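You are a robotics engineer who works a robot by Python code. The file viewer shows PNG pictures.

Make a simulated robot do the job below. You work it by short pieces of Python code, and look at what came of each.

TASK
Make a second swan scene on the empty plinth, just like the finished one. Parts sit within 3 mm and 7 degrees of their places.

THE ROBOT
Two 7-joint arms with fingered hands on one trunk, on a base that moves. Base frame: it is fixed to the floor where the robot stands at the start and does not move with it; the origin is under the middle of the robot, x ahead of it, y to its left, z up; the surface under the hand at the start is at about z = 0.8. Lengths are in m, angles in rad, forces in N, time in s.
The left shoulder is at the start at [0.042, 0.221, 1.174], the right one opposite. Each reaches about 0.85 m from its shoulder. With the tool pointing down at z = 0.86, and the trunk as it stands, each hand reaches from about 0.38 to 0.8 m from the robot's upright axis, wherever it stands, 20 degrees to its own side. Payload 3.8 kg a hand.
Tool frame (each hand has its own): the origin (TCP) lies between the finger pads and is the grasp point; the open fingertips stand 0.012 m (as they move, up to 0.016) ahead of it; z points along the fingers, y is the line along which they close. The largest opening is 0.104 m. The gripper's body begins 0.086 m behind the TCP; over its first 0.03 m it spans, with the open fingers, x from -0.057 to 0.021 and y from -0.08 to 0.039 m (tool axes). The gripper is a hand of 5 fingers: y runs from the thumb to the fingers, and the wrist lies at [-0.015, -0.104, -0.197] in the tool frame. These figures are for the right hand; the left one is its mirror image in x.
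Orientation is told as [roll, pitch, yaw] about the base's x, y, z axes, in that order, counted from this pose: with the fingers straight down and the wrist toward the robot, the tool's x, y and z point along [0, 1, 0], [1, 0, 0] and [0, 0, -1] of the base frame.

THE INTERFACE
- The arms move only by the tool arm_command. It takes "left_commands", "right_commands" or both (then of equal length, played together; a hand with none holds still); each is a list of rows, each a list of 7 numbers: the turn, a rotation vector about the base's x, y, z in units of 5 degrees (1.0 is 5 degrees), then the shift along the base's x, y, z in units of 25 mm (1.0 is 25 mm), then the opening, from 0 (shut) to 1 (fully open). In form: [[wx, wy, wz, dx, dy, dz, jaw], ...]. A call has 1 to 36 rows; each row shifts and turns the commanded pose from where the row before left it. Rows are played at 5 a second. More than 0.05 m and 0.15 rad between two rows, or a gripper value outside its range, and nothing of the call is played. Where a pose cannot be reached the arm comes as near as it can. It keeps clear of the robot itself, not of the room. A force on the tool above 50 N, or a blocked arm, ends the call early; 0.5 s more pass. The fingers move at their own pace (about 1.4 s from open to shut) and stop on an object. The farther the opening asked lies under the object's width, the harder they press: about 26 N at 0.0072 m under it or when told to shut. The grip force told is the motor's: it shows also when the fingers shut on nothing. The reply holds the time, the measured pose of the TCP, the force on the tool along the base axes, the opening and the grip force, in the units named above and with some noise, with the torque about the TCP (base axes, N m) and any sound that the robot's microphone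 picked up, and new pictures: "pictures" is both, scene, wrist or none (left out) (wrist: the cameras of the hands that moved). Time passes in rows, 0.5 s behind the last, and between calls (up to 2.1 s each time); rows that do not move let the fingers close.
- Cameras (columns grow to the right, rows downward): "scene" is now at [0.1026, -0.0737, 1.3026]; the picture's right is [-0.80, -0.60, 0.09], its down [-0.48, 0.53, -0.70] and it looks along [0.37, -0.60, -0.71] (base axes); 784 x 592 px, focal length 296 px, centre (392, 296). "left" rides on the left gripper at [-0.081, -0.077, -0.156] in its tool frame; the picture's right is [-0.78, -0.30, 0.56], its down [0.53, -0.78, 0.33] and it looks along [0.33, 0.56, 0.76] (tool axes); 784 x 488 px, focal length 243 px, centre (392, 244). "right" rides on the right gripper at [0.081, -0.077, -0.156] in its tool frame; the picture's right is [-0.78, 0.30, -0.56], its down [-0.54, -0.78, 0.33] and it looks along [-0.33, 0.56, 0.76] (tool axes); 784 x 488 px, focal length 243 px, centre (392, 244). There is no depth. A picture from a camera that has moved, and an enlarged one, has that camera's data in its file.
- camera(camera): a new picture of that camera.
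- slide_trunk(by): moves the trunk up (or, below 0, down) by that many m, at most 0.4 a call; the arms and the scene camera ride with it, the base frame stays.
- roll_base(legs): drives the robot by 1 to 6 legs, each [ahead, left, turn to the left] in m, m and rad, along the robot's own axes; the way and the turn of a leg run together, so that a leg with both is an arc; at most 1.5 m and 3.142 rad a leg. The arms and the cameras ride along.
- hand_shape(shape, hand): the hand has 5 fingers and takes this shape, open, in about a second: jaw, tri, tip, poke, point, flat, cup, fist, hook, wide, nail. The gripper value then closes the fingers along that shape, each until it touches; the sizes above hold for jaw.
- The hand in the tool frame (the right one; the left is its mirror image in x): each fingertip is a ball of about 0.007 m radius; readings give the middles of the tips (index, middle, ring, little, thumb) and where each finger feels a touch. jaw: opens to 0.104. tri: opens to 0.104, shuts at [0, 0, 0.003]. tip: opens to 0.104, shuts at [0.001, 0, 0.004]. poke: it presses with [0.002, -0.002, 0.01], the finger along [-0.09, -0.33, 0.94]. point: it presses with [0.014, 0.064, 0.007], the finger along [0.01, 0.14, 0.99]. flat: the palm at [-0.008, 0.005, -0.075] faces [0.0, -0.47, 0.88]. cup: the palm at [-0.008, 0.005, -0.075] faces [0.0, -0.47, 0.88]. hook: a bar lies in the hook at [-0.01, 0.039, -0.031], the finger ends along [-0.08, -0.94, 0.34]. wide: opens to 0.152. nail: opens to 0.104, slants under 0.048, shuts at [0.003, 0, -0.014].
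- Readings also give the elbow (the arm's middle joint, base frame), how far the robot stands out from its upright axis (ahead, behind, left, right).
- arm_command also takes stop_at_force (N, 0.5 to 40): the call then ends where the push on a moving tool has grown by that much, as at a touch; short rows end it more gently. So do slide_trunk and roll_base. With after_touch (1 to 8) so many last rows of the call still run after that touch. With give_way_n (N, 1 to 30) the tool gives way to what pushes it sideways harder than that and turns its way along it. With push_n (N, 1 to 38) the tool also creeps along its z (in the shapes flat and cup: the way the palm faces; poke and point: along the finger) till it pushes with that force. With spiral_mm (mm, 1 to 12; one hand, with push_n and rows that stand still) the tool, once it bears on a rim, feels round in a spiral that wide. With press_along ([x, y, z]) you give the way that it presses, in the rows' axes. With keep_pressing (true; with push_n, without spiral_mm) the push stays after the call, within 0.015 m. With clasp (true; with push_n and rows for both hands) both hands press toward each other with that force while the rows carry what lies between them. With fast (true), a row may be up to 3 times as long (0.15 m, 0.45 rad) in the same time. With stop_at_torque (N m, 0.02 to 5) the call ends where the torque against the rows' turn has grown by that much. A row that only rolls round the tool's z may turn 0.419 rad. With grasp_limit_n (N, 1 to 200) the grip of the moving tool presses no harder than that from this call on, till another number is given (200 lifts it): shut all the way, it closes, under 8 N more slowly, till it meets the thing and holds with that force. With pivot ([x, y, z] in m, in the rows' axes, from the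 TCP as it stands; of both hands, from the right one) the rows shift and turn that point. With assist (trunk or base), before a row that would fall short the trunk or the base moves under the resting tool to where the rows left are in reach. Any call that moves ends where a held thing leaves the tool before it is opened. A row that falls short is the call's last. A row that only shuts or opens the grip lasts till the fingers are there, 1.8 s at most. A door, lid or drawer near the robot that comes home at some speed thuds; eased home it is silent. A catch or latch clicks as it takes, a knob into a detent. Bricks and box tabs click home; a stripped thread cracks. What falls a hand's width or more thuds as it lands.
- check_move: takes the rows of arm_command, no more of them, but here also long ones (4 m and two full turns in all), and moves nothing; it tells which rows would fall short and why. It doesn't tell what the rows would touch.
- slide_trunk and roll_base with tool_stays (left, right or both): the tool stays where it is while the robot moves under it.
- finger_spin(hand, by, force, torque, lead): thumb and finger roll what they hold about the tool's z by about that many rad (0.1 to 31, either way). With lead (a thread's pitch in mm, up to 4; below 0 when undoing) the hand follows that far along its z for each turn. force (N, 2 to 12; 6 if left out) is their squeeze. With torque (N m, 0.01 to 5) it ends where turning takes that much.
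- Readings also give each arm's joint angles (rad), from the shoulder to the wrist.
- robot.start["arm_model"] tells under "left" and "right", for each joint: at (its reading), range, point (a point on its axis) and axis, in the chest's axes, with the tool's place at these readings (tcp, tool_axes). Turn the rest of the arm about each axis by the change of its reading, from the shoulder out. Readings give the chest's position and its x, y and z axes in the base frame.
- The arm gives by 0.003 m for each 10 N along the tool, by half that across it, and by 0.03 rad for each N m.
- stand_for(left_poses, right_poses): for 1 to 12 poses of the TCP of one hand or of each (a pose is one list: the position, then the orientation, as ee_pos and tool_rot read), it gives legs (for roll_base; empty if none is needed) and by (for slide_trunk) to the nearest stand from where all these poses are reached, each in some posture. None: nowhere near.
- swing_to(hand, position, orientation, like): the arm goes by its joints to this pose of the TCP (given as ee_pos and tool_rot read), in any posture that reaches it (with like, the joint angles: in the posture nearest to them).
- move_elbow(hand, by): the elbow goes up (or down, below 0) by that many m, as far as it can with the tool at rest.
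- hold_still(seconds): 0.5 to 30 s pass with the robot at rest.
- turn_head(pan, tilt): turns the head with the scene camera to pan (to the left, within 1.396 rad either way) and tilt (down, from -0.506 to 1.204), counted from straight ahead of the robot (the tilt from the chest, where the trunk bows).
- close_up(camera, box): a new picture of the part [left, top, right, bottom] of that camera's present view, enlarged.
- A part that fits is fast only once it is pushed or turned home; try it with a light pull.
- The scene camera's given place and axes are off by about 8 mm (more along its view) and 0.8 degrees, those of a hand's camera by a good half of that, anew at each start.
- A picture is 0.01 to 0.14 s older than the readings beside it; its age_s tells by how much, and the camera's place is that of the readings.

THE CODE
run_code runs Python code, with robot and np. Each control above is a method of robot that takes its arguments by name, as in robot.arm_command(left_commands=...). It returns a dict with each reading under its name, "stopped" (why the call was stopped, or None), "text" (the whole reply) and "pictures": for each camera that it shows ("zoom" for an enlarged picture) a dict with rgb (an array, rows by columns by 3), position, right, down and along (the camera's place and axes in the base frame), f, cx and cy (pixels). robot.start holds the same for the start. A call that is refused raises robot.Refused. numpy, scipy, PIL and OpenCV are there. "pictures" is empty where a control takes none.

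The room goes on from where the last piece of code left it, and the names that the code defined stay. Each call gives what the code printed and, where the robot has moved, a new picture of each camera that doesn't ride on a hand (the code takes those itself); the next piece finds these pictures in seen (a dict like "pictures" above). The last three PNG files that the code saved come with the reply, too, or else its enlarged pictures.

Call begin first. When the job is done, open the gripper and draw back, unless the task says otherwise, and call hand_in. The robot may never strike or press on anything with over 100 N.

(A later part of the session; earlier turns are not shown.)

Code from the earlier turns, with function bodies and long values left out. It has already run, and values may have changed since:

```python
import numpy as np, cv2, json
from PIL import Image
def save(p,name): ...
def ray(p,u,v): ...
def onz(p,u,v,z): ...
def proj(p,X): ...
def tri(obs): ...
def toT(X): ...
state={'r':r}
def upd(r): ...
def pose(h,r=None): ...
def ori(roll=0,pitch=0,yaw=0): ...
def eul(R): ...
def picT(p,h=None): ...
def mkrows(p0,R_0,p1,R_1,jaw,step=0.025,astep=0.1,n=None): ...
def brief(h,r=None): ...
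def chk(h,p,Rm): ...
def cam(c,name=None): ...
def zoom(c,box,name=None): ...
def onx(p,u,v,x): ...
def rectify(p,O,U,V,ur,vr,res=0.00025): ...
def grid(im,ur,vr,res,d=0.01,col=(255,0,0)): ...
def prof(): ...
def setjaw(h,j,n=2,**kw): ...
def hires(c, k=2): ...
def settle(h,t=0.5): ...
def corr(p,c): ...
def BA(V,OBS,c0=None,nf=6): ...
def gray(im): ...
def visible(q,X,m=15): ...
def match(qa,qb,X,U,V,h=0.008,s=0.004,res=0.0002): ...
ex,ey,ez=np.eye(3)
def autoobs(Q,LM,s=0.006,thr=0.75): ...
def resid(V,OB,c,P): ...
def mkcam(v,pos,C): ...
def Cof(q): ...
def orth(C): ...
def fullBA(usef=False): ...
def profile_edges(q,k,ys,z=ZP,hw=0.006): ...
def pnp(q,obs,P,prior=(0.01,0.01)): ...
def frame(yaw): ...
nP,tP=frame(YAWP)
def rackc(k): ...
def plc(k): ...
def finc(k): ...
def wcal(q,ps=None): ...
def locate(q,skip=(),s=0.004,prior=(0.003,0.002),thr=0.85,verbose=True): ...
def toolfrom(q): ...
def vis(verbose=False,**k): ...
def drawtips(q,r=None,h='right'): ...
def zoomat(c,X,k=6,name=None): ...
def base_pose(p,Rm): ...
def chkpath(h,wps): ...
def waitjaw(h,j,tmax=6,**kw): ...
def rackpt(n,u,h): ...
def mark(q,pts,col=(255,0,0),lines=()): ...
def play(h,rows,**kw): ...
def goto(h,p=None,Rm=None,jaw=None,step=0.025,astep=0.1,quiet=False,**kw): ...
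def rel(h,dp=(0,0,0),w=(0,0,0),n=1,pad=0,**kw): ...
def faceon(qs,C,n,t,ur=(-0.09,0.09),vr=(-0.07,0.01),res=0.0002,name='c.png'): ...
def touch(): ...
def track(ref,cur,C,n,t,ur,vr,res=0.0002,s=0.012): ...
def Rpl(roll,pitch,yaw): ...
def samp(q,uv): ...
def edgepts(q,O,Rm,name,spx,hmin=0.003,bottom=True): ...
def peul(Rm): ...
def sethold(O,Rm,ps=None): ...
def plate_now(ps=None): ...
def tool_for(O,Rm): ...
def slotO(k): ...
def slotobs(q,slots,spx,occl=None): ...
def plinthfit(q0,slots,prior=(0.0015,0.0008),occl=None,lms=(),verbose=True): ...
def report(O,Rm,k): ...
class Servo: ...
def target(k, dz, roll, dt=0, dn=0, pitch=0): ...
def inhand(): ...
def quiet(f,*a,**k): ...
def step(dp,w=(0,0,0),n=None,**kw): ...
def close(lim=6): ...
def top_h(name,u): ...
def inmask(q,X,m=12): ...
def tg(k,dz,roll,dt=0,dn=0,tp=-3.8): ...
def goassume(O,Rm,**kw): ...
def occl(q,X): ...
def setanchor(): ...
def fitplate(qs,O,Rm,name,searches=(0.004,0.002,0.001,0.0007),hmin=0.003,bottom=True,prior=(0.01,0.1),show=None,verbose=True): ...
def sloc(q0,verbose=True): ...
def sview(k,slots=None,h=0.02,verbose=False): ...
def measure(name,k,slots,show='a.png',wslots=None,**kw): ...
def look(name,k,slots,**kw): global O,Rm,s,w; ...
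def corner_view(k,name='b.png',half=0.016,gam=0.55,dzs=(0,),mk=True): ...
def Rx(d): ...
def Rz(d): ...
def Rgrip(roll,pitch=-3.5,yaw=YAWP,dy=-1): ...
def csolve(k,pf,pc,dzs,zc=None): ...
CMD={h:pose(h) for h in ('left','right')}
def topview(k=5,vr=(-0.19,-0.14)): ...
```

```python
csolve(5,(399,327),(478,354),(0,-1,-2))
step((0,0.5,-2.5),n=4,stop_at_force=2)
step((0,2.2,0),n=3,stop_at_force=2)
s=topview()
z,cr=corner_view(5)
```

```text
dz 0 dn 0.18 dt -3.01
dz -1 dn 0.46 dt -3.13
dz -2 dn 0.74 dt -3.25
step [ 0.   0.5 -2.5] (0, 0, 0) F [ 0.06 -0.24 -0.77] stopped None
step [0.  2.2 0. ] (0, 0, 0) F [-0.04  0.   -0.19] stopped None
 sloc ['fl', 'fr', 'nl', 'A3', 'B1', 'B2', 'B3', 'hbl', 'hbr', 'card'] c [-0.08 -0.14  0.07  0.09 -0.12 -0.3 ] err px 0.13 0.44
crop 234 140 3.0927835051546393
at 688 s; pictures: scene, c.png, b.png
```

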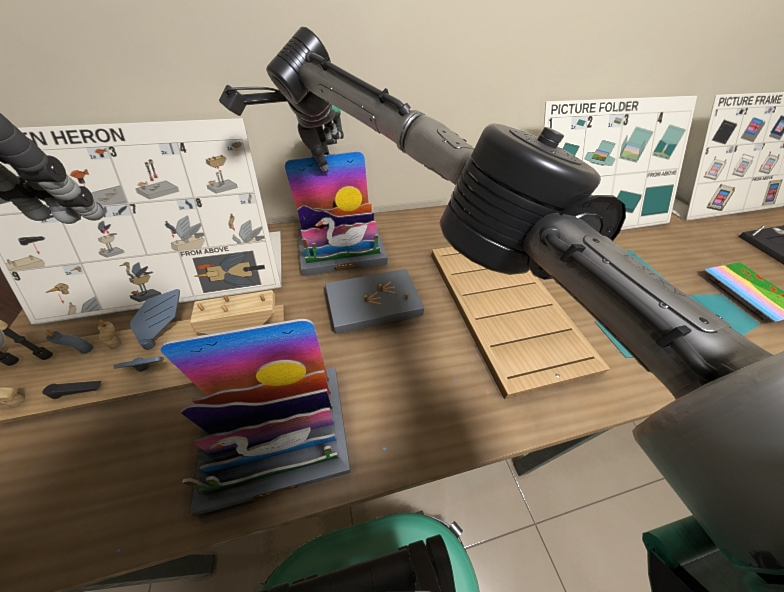

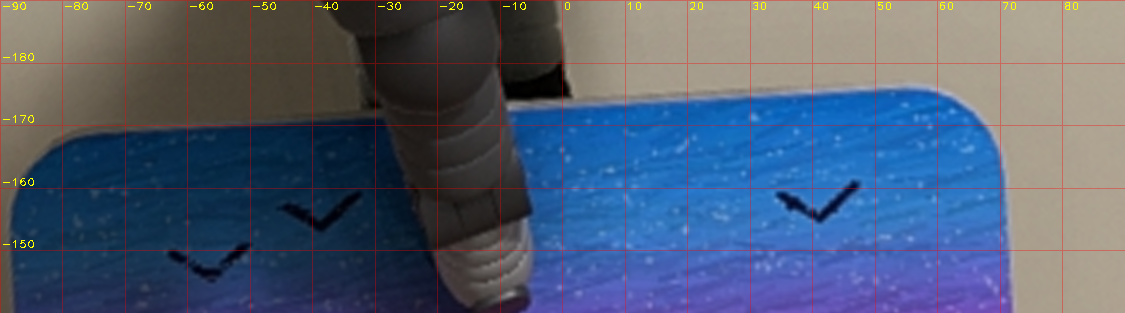

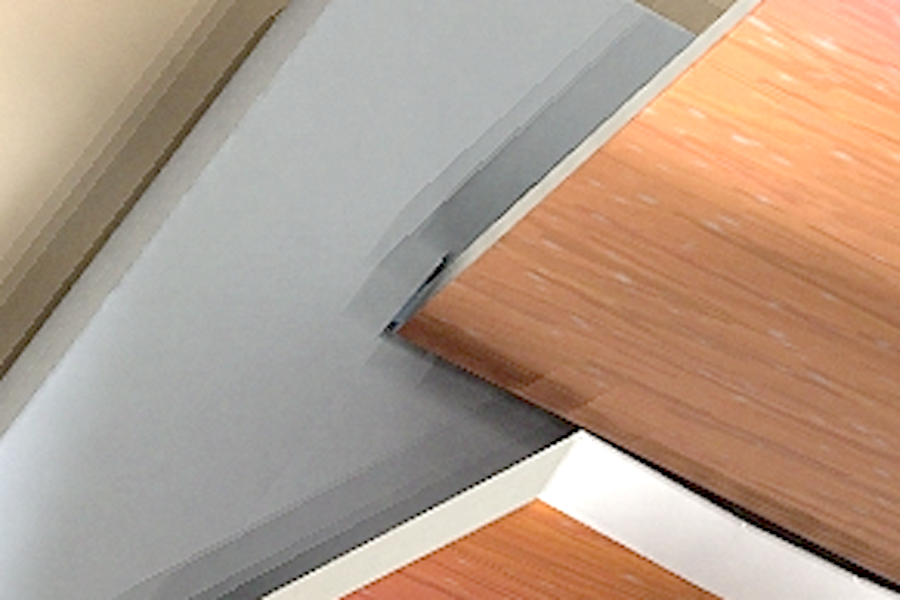

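```python
step((0,-4.2,-2.6),(1.6,0,0),n=8,stop_at_force=2)
s=topview()
z,cr=corner_view(5)
z2=zoomat('right',plc(5)+tP*0.01,3,'a.png')
```

```text
step [ 0.  -4.2 -2.6] (1.6, 0, 0) F [-0.17 -0.15 -0.51] stopped None
 sloc ['fl', 'fr', 'nl', 'A3', 'B1', 'B2', 'B3', 'hbl', 'hbr', 'card'] c [-0.22 -0.05  0.07  0.02 -0.27 -0.39] err px 0.12 0.52
crop 235 141 3.0927835051546393
at 690 s; pictures: scene, c.png, b.png, a.png
```

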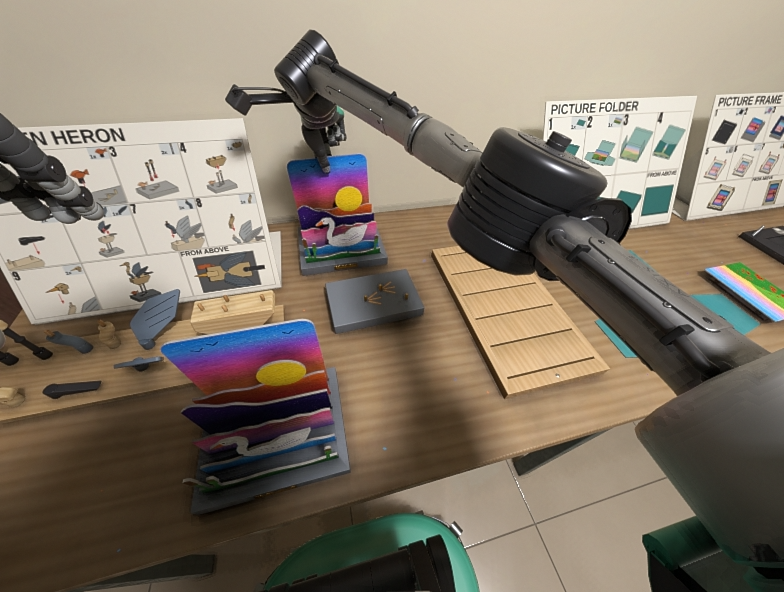

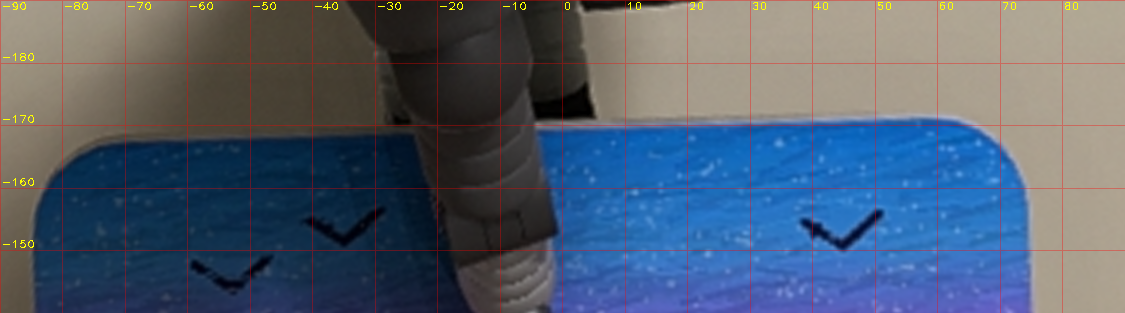

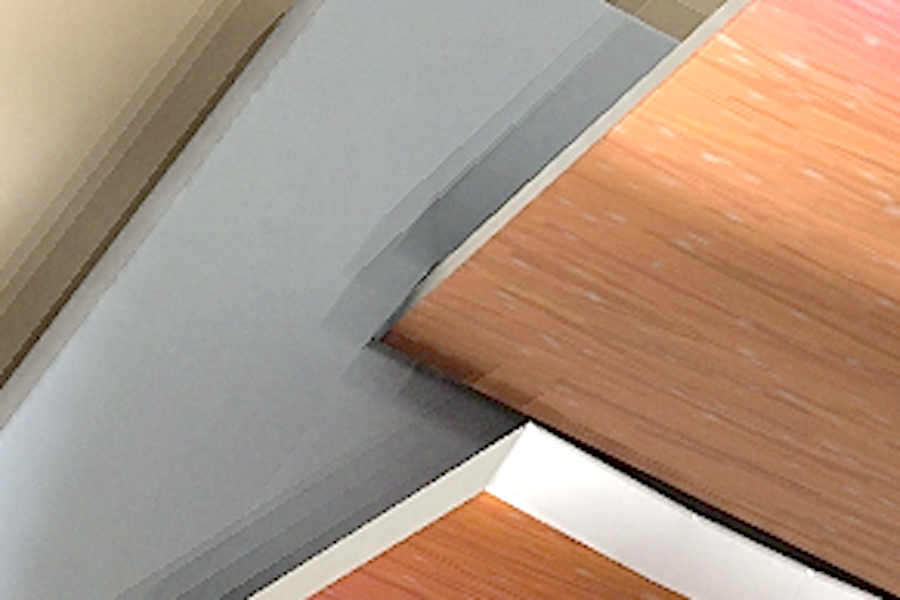

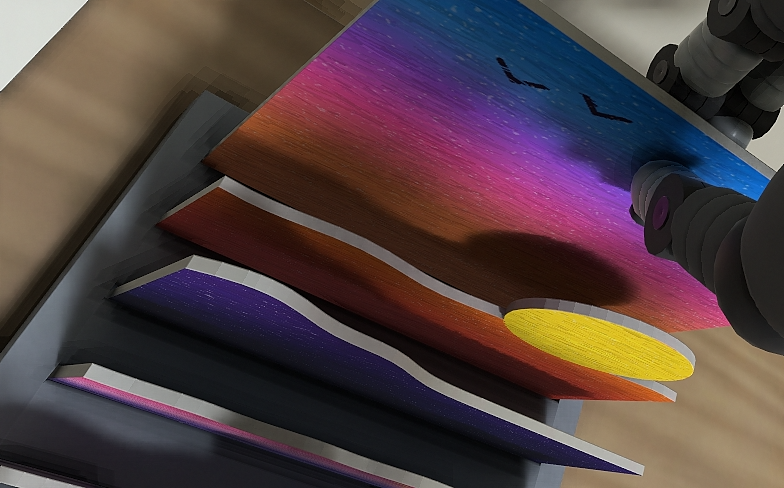

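```python
step((0,-4.6,-4.5),(1.6,0,0),n=8,stop_at_force=2.5)
s=topview()
z,cr=corner_view(5)
```

```text
step [ 0.  -4.6 -4.5] (1.6, 0, 0) F [-0.01  0.02 -0.65] stopped None
 sloc ['fl', 'fr', 'nl', 'nr', 'A3', 'B1', 'B2', 'B3', 'hbl', 'card'] c [-0.13  0.38  0.33 -0.26 -0.08 -0.24] err px 0.09 0.69
crop 231 140 3.061224489795918
at 692 s; pictures: scene, c.png, b.png
```

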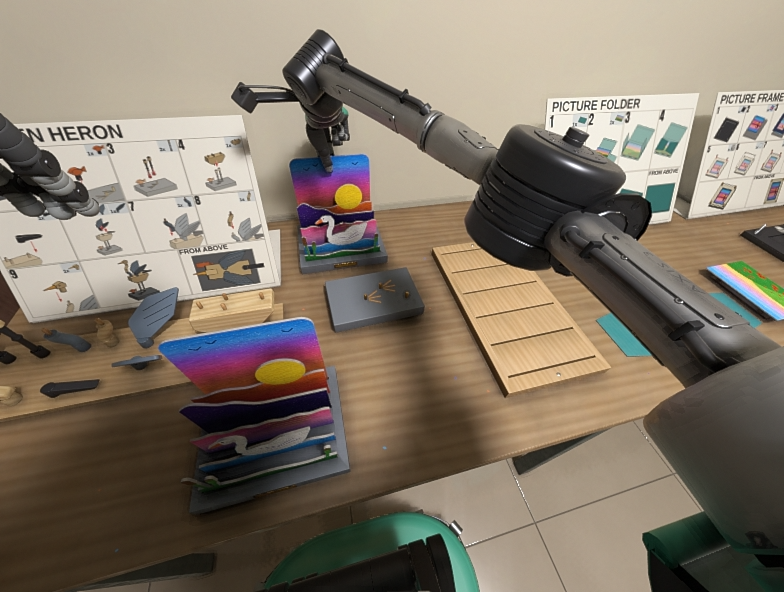

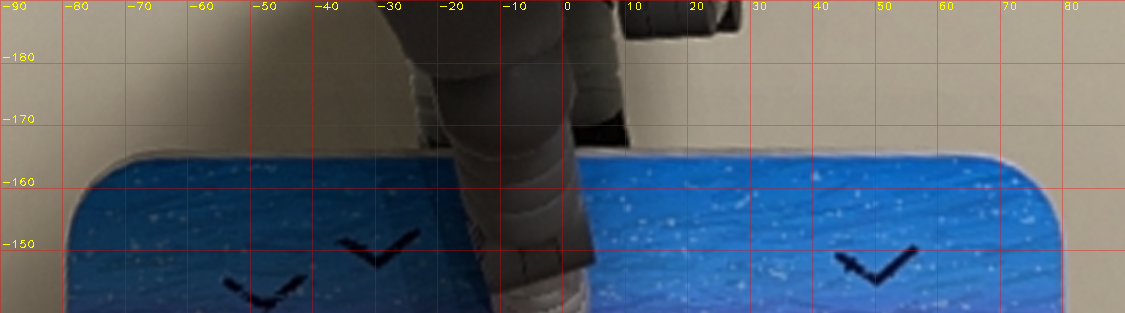

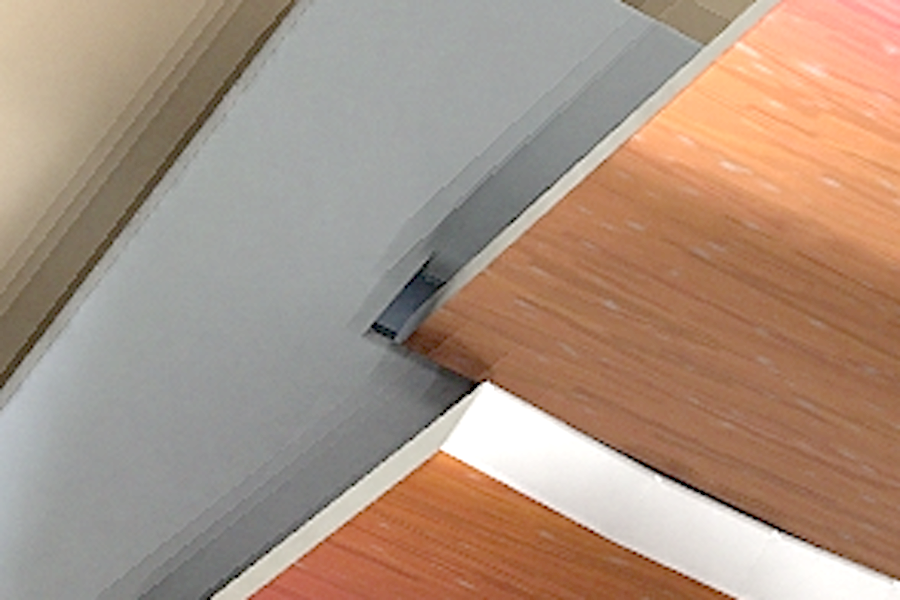

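```python
step((0,0.4,-6.2),n=12,stop_at_force=2.5)
s=topview(vr=(-0.175,-0.10));brief('right');touch()
w=zoomat('right',plc(5)+tP*0.02+ez*0.08,2.2,'a.png')
faceon([w],plc(5),nP,tP,vr=(-0.175,0.005),res=0.00025,name='b.png');
```

```text
step [ 0.   0.4 -6.2] (0, 0, 0) F [-0.09 -0.04  1.2 ] stopped stopped in row 13 (right hand): the force on the tool changed by as much as was asked; the commanded pose now lies on the row's line, as far along as the tool got
 sloc ['fl', 'fr', 'nl', 'nr', 'A3', 'B1', 'B2', 'B3', 'hbl', 'card'] c [-0.28  0.32  0.3  -0.22 -0.19 -0.31] err px 0.04 0.52
right p [ 0.7638 -0.0579  0.9598] rpy [-7.16 -6.19  0.52] F [-0.1 -0.   1.2] Tq [-0.01  0.03  0.  ] gap 0.0043 grip 9.5 stopped: stopped in row 13 (right hand): the force on the tool changed by as much as was asked; the commanded pose now lies on the row's line, as far along as the tool got
    ['right_fingertips: [[0.0089, 0.0068, 0.0039], [-0.0088, 0.0084, 0.0033], [-0.0251, -0.005, -0.0643], [-0.0371, -0.0054, -0.0699], [0.0012, -0.0065, 0.0009]]', 'right_touch: [[0.0088, 0.002, 0.0025], [-0.0087, 0.0035, 0.0028], -, -, [0.0017, 0.0, 0.0023]]']
at 696 s; pictures: scene, c.png, a.png, b.png
```

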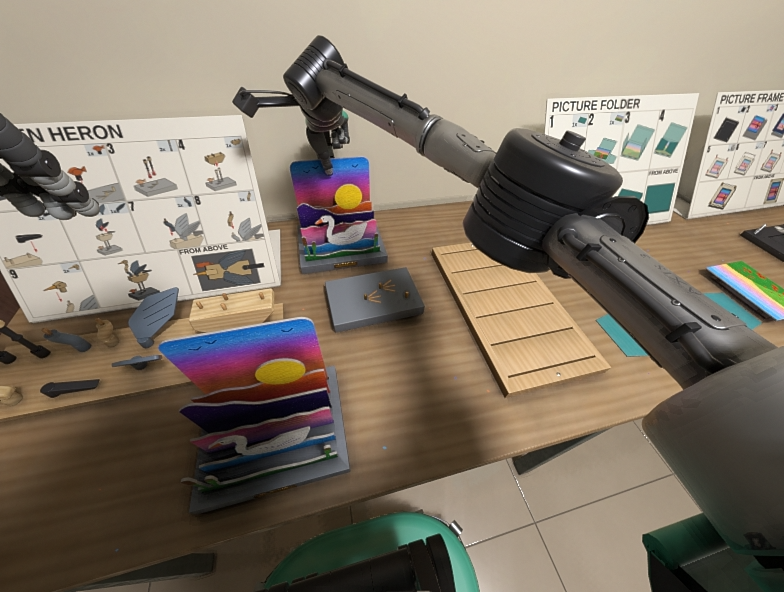

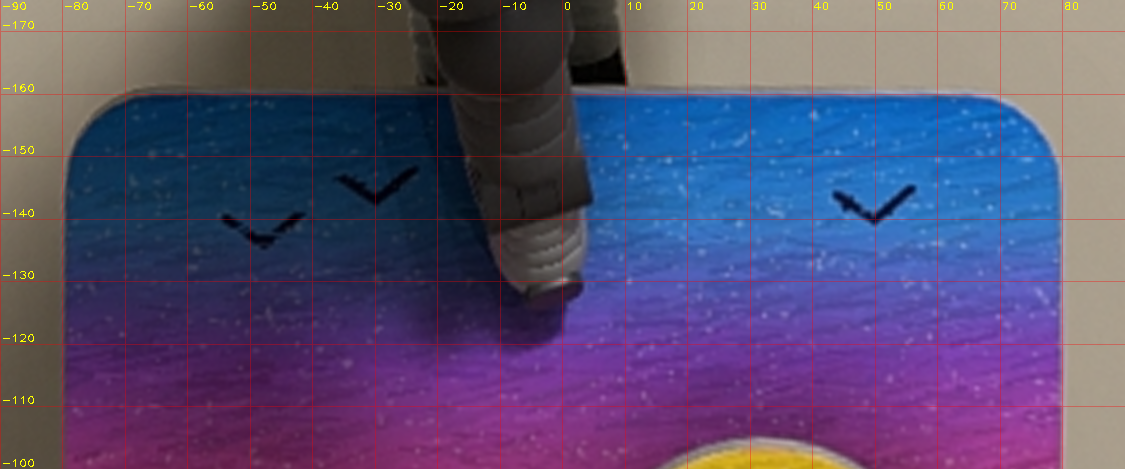

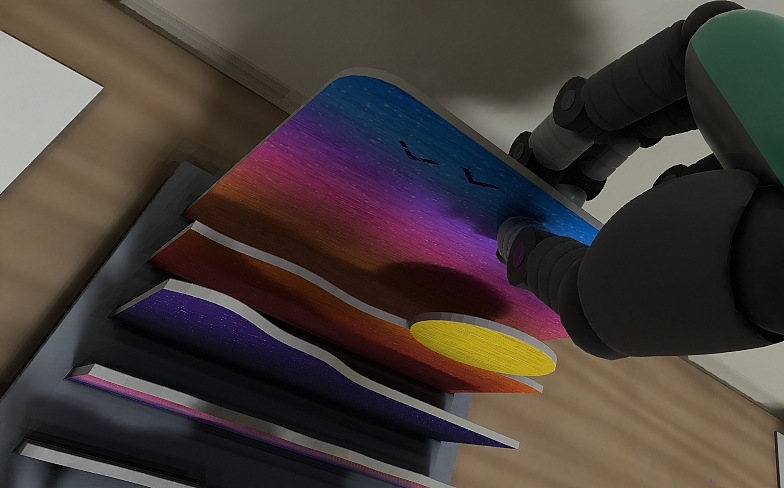

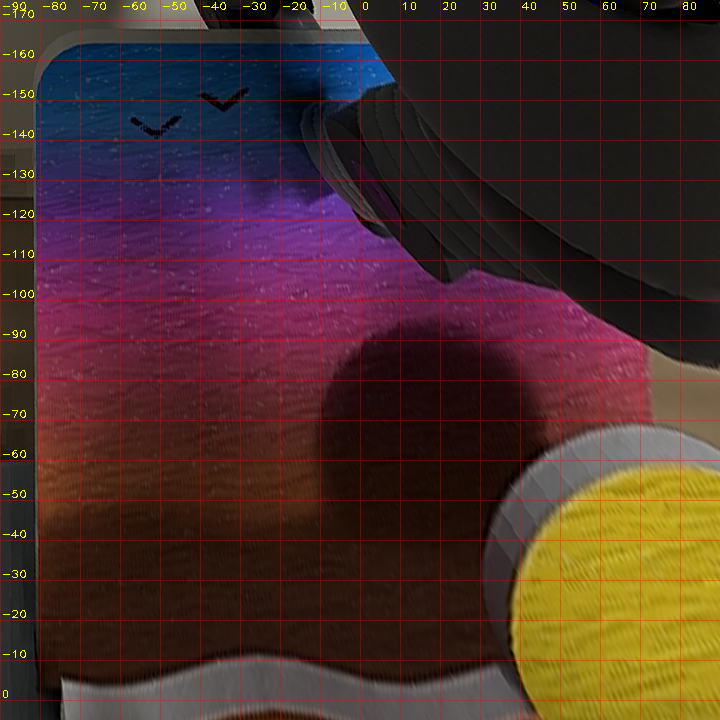

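```python
CMD['right']=pose('right') if state['r'].get('stopped') else CMD['right']
step((-4.5,0,0),(0,-1.2,0),n=8,stop_at_force=3)
s=topview(vr=(-0.175,-0.10));brief('right');touch()
w=zoomat('right',plc(5)+tP*0.02+ez*0.08,2.2)
faceon([w],plc(5),nP,tP,vr=(-0.175,0.005),res=0.00025,name='b.png');
```

```text
step [-4.5  0.   0. ] (0, -1.2, 0) F [ 0.01 -0.56  1.33] stopped None
 sloc ['fl', 'nl', 'nr', 'A3', 'B1', 'B2', 'B3', 'hbl', 'card'] c [-0.07  0.14  0.09 -0.14 -0.11 -0.2 ] err px 0.1 1.0
right p [ 0.758  -0.0573  0.9608] rpy [-7.45 -7.1   0.52] F [ 0.2 -0.1  1.8] Tq [-0.   -0.02  0.01] gap 0.0043 grip 9.3 stopped: None
    ['right_mean force: [-0.24, -0.51, 1.33]', 'right_fingertips: [[0.0089, 0.0068, 0.0039], [-0.0088, 0.0084, 0.0033], [-0.0251, -0.005, -0.0643], [-0.0371, -0.0054, -0.0699], [0.0012, -0.0065, 0.0009]]', 'right_touch: [[0.0095, 0.002, 0.0033], [-0.0086, 0.0031, 0.0031], -, -, [0.0006, 0.0, 0.0021]]']
at 698 s; pictures: scene, c.png, b.png
```

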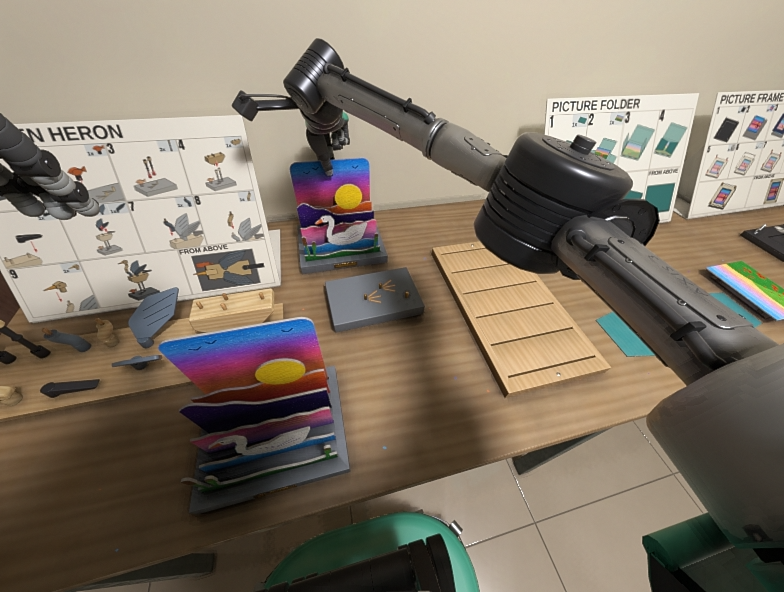

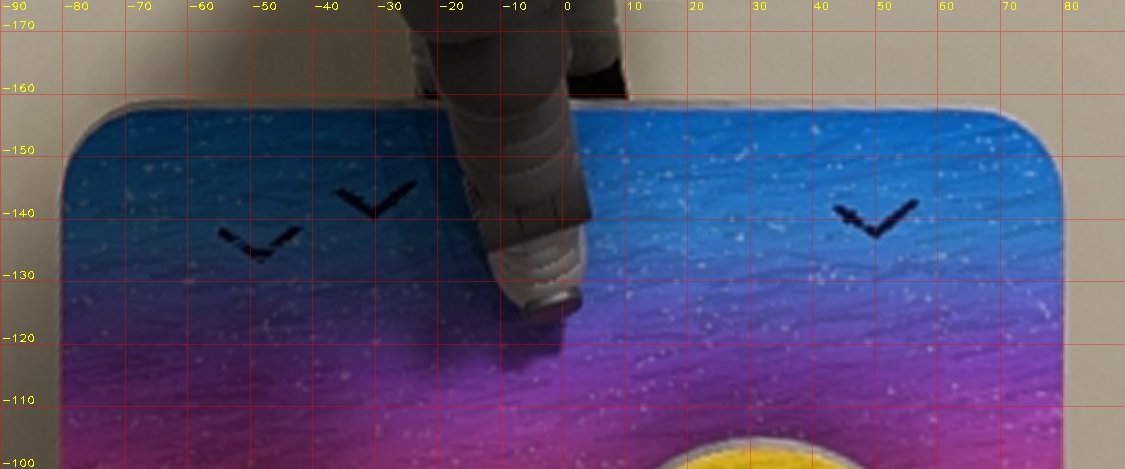

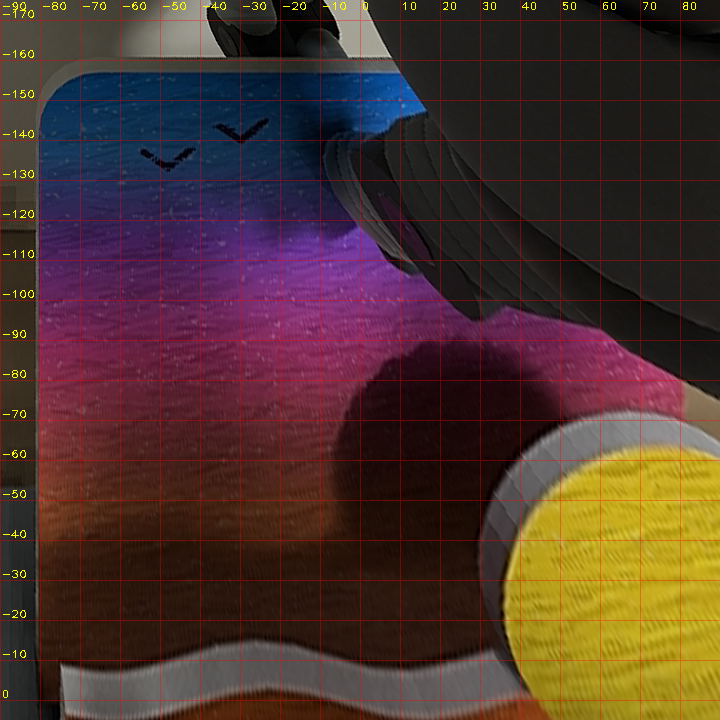

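```python
ims=[]
for j in (0.06,0.095,0.135,0.2):
    waitjaw('right',j);touch();robot.hold_still(seconds=1.5)
    w=zoomat('right',plc(5)+tP*0.02+ez*0.12,3);ims.append(faceon([w],plc(5),nP,tP,ur=(-0.09,0.02),vr=(-0.175,-0.13),res=0.00016,name=None))
Image.fromarray(np.vstack(ims)).save('b.png')
s=topview(vr=(-0.175,-0.10));brief('right')
```

```text
gap 0.0071 grip 0.0 tips [[9.1, 7.8, 4.1], [-9.2, 8.6, 2.5], [-25.1, -5.0, -64.3], [-37.1, -5.4, -69.9], [0.9, -8.1, 1.3]]
    ['right_mean force: [0.22, -0.13, 0.42]', 'right_fingertips: [[0.0091, 0.0078, 0.0041], [-0.0092, 0.0086, 0.0025], [-0.0251, -0.005, -0.0643], [-0.0371, -0.0054, -0.0699], [0.0009, -0.0081, 0.0013]]', 'right_touch: [[0.009, 0.0022, 0.0026], [-0.0095, 0.0033, 0.0033], -, -, [0.0011, 0.0, 0.0026]]']
gap 0.0092 grip 0.1 tips [[9.2, 11.3, 3.4], [-8.1, 11.8, 3.8], [-25.2, -7.6, -56.5], [-36.5, -8.5, -61.8], [0.0, -12.8, 3.4]]
    ['right_mean force: [0.28, 0.08, 0.13]', 'right_fingertips: [[0.0092, 0.0113, 0.0034], [-0.0081, 0.0118, 0.0038], [-0.0252, -0.0076, -0.0565], [-0.0365, -0.0085, -0.0618], [0.0, -0.0128, 0.0034]]']
gap 0.0134 grip 0.0 tips [[9.3, 13.9, 3.6], [-8.4, 13.8, 3.4], [-25.2, -7.6, -56.5], [-36.5, -8.5, -61.8], [0.2, -14.3, 3.0]]
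    ['right_mean force: [-0.18, 0.08, 0.29]', 'right_fingertips: [[0.0093, 0.0139, 0.0036], [-0.0084, 0.0138, 0.0034], [-0.0252, -0.0076, -0.0565], [-0.0365, -0.0085, -0.0618], [0.0002, -0.0143, 0.003]]']
gap 0.0201 grip 0.0 tips [[9.0, 17.0, 4.0], [-8.4, 18.0, 4.0], [-25.2, -7.6, -56.5], [-36.5, -8.5, -61.8], [-0.8, -18.8, 3.3]]
    ['right_mean force: [-0.6, -0.04, -0.24]', 'right_fingertips: [[0.009, 0.017, 0.004], [-0.0084, 0.018, 0.004], [-0.0252, -0.0076, -0.0565], [-0.0365, -0.0085, -0.0618], [-0.0008, -0.0188, 0.0033]]']
 sloc ['fl', 'fr', 'nl', 'nr', 'A3', 'B1', 'B2', 'B3', 'hbl', 'card'] c [-0.13  0.5   0.35 -0.36 -0.06 -0.25] err px 0.06 0.58
right p [ 0.7581 -0.0573  0.9604] rpy [-7.39 -7.22  0.63] F [ 0.1  0.3 -0.9] Tq [ 0.02  0.04 -0.01] gap 0.0201 grip 0.0 stopped: None
at 712 s; pictures: scene, b.png, c.png
```

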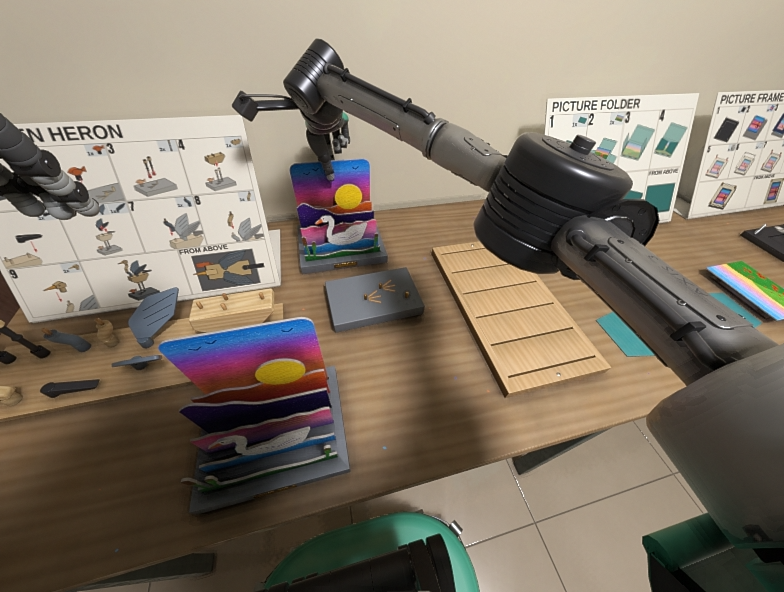

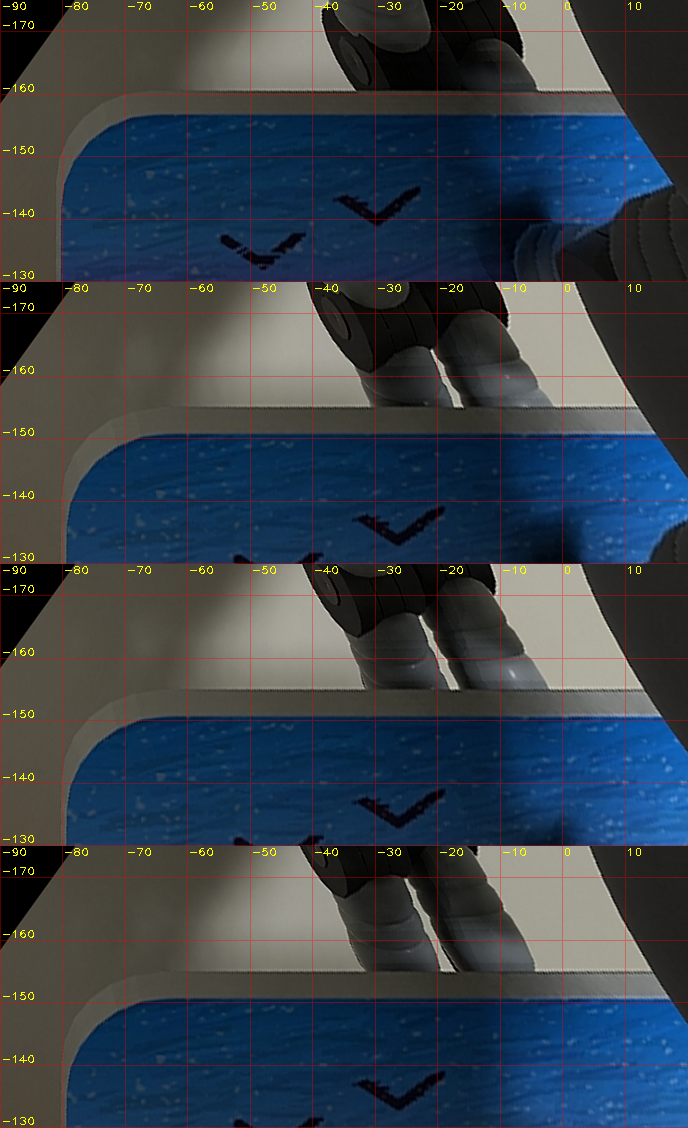

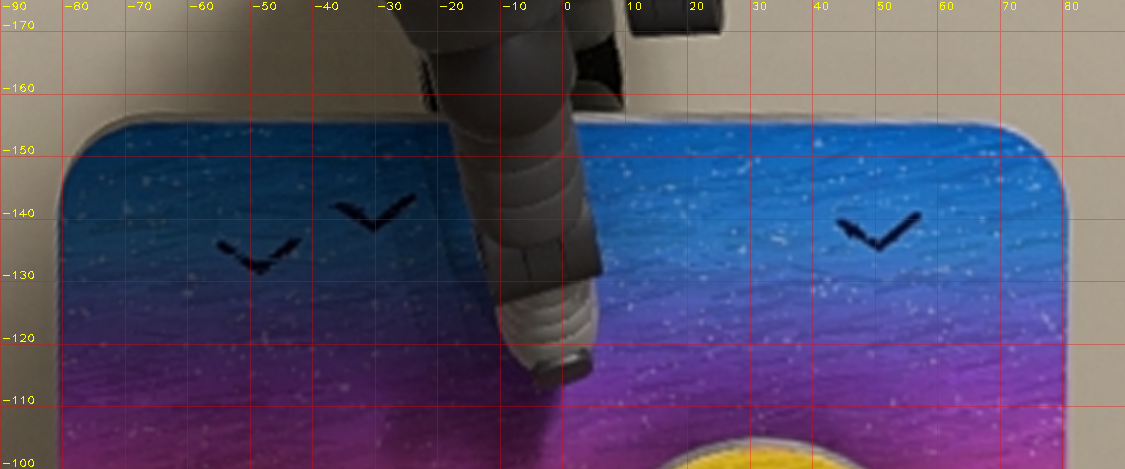

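```python
def skytop():
    w=zoomat('right',plc(5)+tP*0.02+ez*0.12,3)
    im=rectify(w,plc(5)-nP*0.0015,-tP,-ez,(-0.062,-0.045),(-0.175,-0.142),0.0001).astype(float)
    b=(im[...,2]-im[...,0]).mean(1);i=np.argmax(b>0.5*np.median(b[-25:]))
    s=sloc(zoomat('scene',plc(3)+ez*0.06,3.6),False)
    im=rectify(s,plc(5)-nP*0.0015,-tP,-ez,(0.03,0.06),(-0.175,-0.148),0.0001).astype(float)
    b=(im[...,2]-im[...,0]).mean(1);j=np.argmax(b>0.5*(np.median(b[-25:])+np.median(b[:25])))
    p=pose('right')[0]
    print('   top wrist %.1f scene %.1f  tool x %.4f'%(175-i*0.1,175-j*0.1,p[0]))
skytop()
waitjaw('right',0.125);skytop()
waitjaw('right',0.085);touch();skytop()
for i in range(2):
    step((1.0,0,0),n=4);robot.hold_still(seconds=1.5);touch();skytop()
```

```text
top wrist 150.5 scene 155.3  tool x 0.7581
gap 0.0108 grip 0.0 tips [[7.4, 14.3, 4.1], [-8.3, 14.4, 4.0], [-25.3, -7.3, -55.0], [-37.0, -7.3, -60.7], [-0.7, -15.4, 2.5]]
   top wrist 146.9 scene 154.1  tool x 0.7581
gap 0.0076 grip 0.2 tips [[8.3, 11.5, 3.6], [-8.5, 12.2, 4.4], [-25.3, -7.3, -55.0], [-37.0, -7.3, -60.7], [0.1, -12.7, 2.9]]
    ['right_mean force: [0.04, -0.09, -0.03]', 'right_fingertips: [[0.0083, 0.0115, 0.0036], [-0.0085, 0.0122, 0.0044], [-0.0253, -0.0073, -0.055], [-0.037, -0.0073, -0.0607], [0.0001, -0.0127, 0.0029]]']
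   top wrist 150.2 scene 155.3  tool x 0.7581
step [1. 0. 0.] (0, 0, 0) F [-0.06  0.07  0.2 ] stopped None
    ['right_mean force: [-0.02, 0.09, 0.2]', 'right_fingertips: [[0.0083, 0.0115, 0.0036], [-0.0085, 0.0122, 0.0044], [-0.0253, -0.0073, -0.055], [-0.037, -0.0073, -0.0607], [0.0001, -0.0127, 0.0029]]']
   top wrist 150.6 scene 155.7  tool x 0.7584
step [1. 0. 0.] (0, 0, 0) F [-0.31 -0.05 -0.12] stopped None
    ['right_mean force: [-0.3, 0.09, -0.12]', 'right_fingertips: [[0.0083, 0.0115, 0.0036], [-0.0085, 0.0122, 0.0044], [-0.0253, -0.0073, -0.055], [-0.037, -0.0073, -0.0607], [0.0001, -0.0127, 0.0029]]']
   top wrist 152.9 scene 156.2  tool x 0.7598
at 721 s; pictures: scene, 1472_zoom.png, 1476_zoom.png, 1478_zoom.png
```

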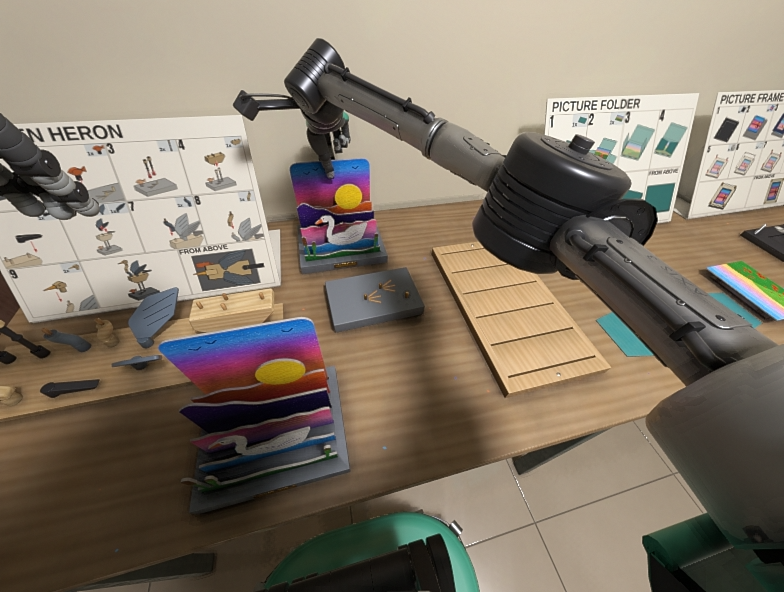

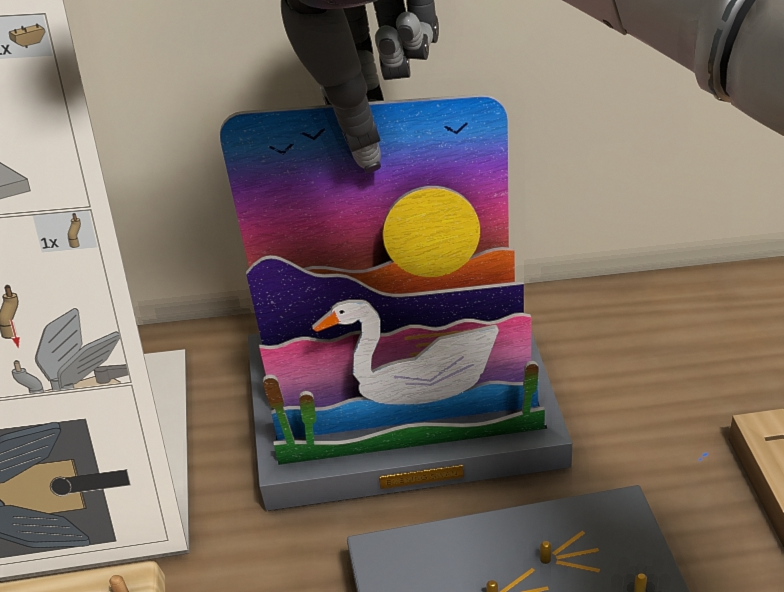

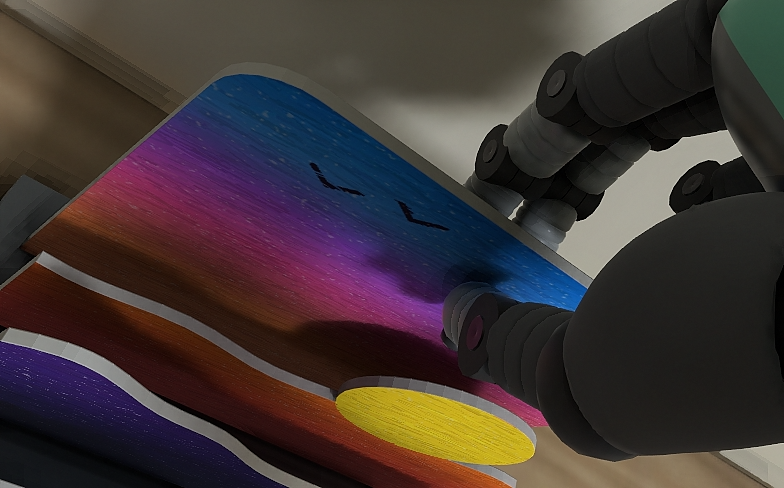

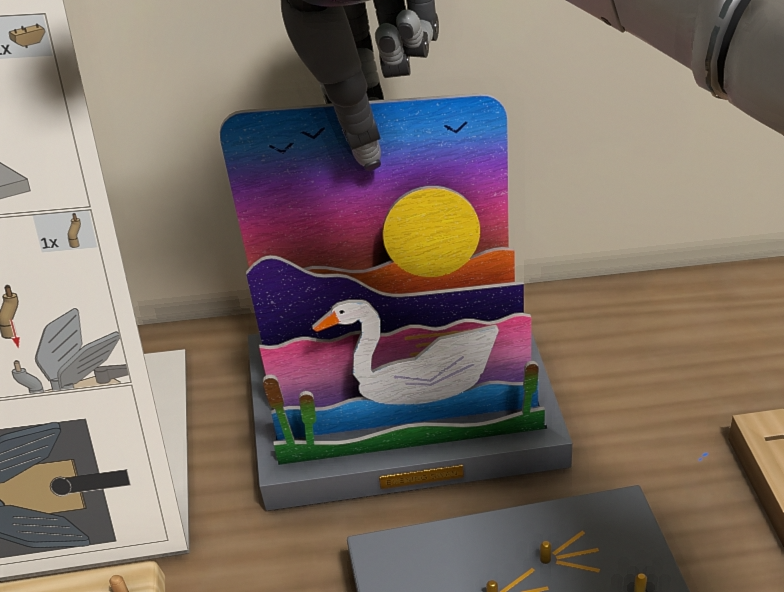

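```python
for i in range(3):
    step((0.8,0,0),n=4);robot.hold_still(seconds=1.5);skytop()
s=topview(vr=(-0.175,-0.10))
```

```text
step [0.8 0.  0. ] (0, 0, 0) F [-0.2   0.06 -0.08] stopped None
   top wrist 157.3 scene 157.7  tool x 0.7607
step [0.8 0.  0. ] (0, 0, 0) F [-0.17 -0.07  0.04] stopped None
   top wrist 158.6 scene 158.2  tool x 0.7611
step [0.8 0.  0. ] (0, 0, 0) F [0.22 0.1  0.14] stopped None
   top wrist 157.8 scene 158.2  tool x 0.7616
 sloc ['fl', 'fr', 'nl', 'nr', 'A3', 'B1', 'B2', 'B3', 'hbl', 'card'] c [-0.18  0.37  0.29 -0.24 -0.1  -0.3 ] err px 0.06 0.5
at 729 s; pictures: scene, c.png
```

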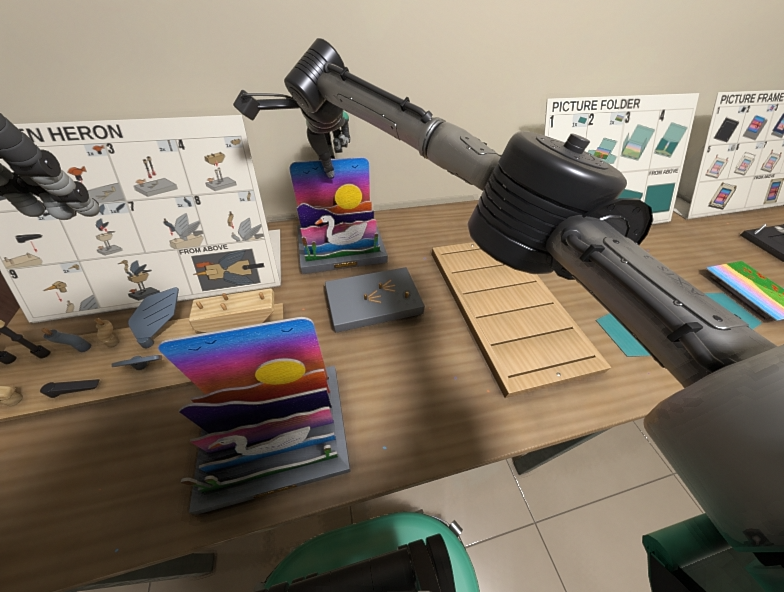

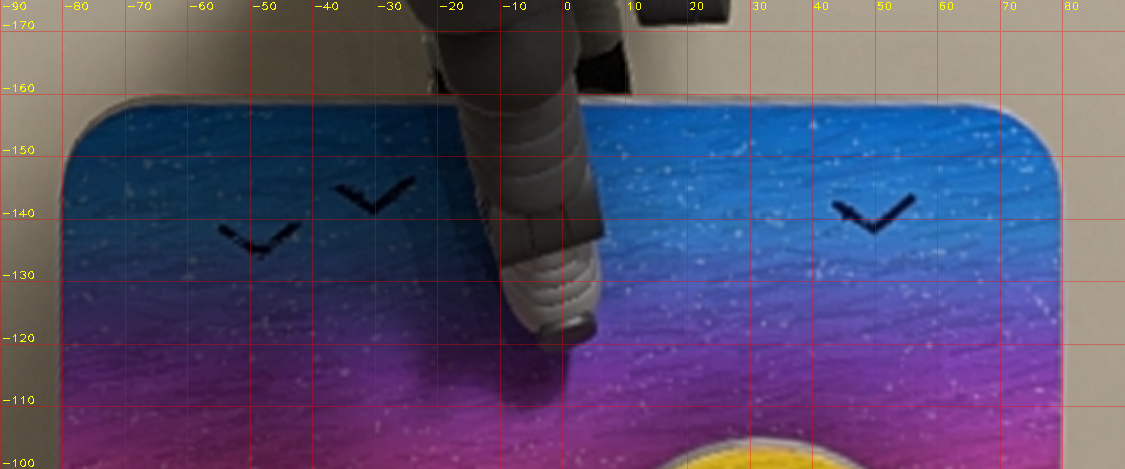

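```python
step((-1.5,0,0),n=6);robot.hold_still(seconds=2);skytop()
for j in (0.15,0.24):
    waitjaw('right',j);robot.hold_still(seconds=1.5);skytop()
touch()
s=topview(vr=(-0.175,-0.10))
```

```text
step [-1.5  0.   0. ] (0, 0, 0) F [ 0.07 -0.01 -0.05] stopped None
   top wrist 156.6 scene 158.2  tool x 0.7609
gap 0.0127 grip 0.0 tips [[8.2, 14.5, 4.3], [-8.1, 14.9, 3.7], [-25.3, -7.3, -55.0], [-37.0, -7.3, -60.7], [-0.6, -16.6, 2.4]]
   top wrist 156.7 scene 158.2  tool x 0.7609
gap 0.0219 grip 0.0 tips [[8.2, 19.3, 3.8], [-7.6, 19.0, 3.9], [-25.3, -7.3, -55.0], [-37.0, -7.3, -60.7], [-0.6, -21.2, 2.1]]
   top wrist 156.7 scene 158.2  tool x 0.7609
    ['right_mean force: [-0.23, 0.0, 0.5]', 'right_fingertips: [[0.0082, 0.0193, 0.0038], [-0.0076, 0.019, 0.0039], [-0.0253, -0.0073, -0.055], [-0.037, -0.0073, -0.0607], [-0.0006, -0.0212, 0.0021]]']
 sloc ['fl', 'fr', 'nl', 'nr', 'A3', 'B1', 'B2', 'B3', 'hbl', 'card'] c [-0.02  0.51  0.37 -0.36  0.01 -0.25] err px 0.08 0.62
at 740 s; pictures: scene, c.png
```

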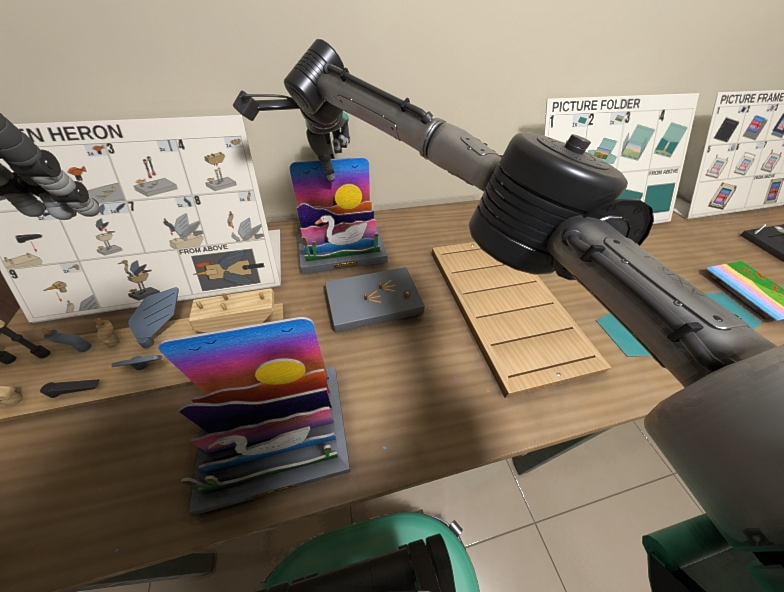

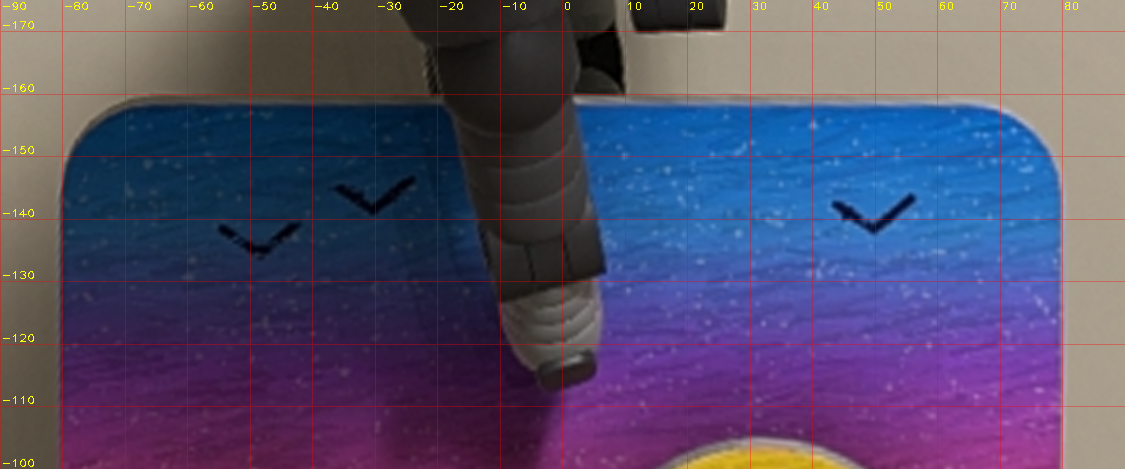

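```python
p,Rc=CMD['right']
print(chkpath('right',[(p+ez*0.045,Rc),(p+[-0.02,-0.01,0.065],Rc),(np.array([0.62,-0.22,1.06]),ori(0,-4,0))]))
step((0,0,45),n=15,stop_at_force=2);touch();skytop()
```

```text
every row is in reach
step [ 0.  0. 45.] (0, 0, 0) F [-0.1   0.25 -0.34] stopped None
    ['right_mean force: [0.02, 0.27, -0.34]', 'right_fingertips: [[0.0081, 0.0201, 0.0044], [-0.0076, 0.019, 0.0039], [-0.0253, -0.0073, -0.055], [-0.037, -0.0073, -0.0607], [-0.0006, -0.0212, 0.0021]]']
   top wrist 157.3 scene 158.2  tool x 0.7607
at 744 s; pictures: scene, 1527_zoom.png, 1529_zoom.png
```

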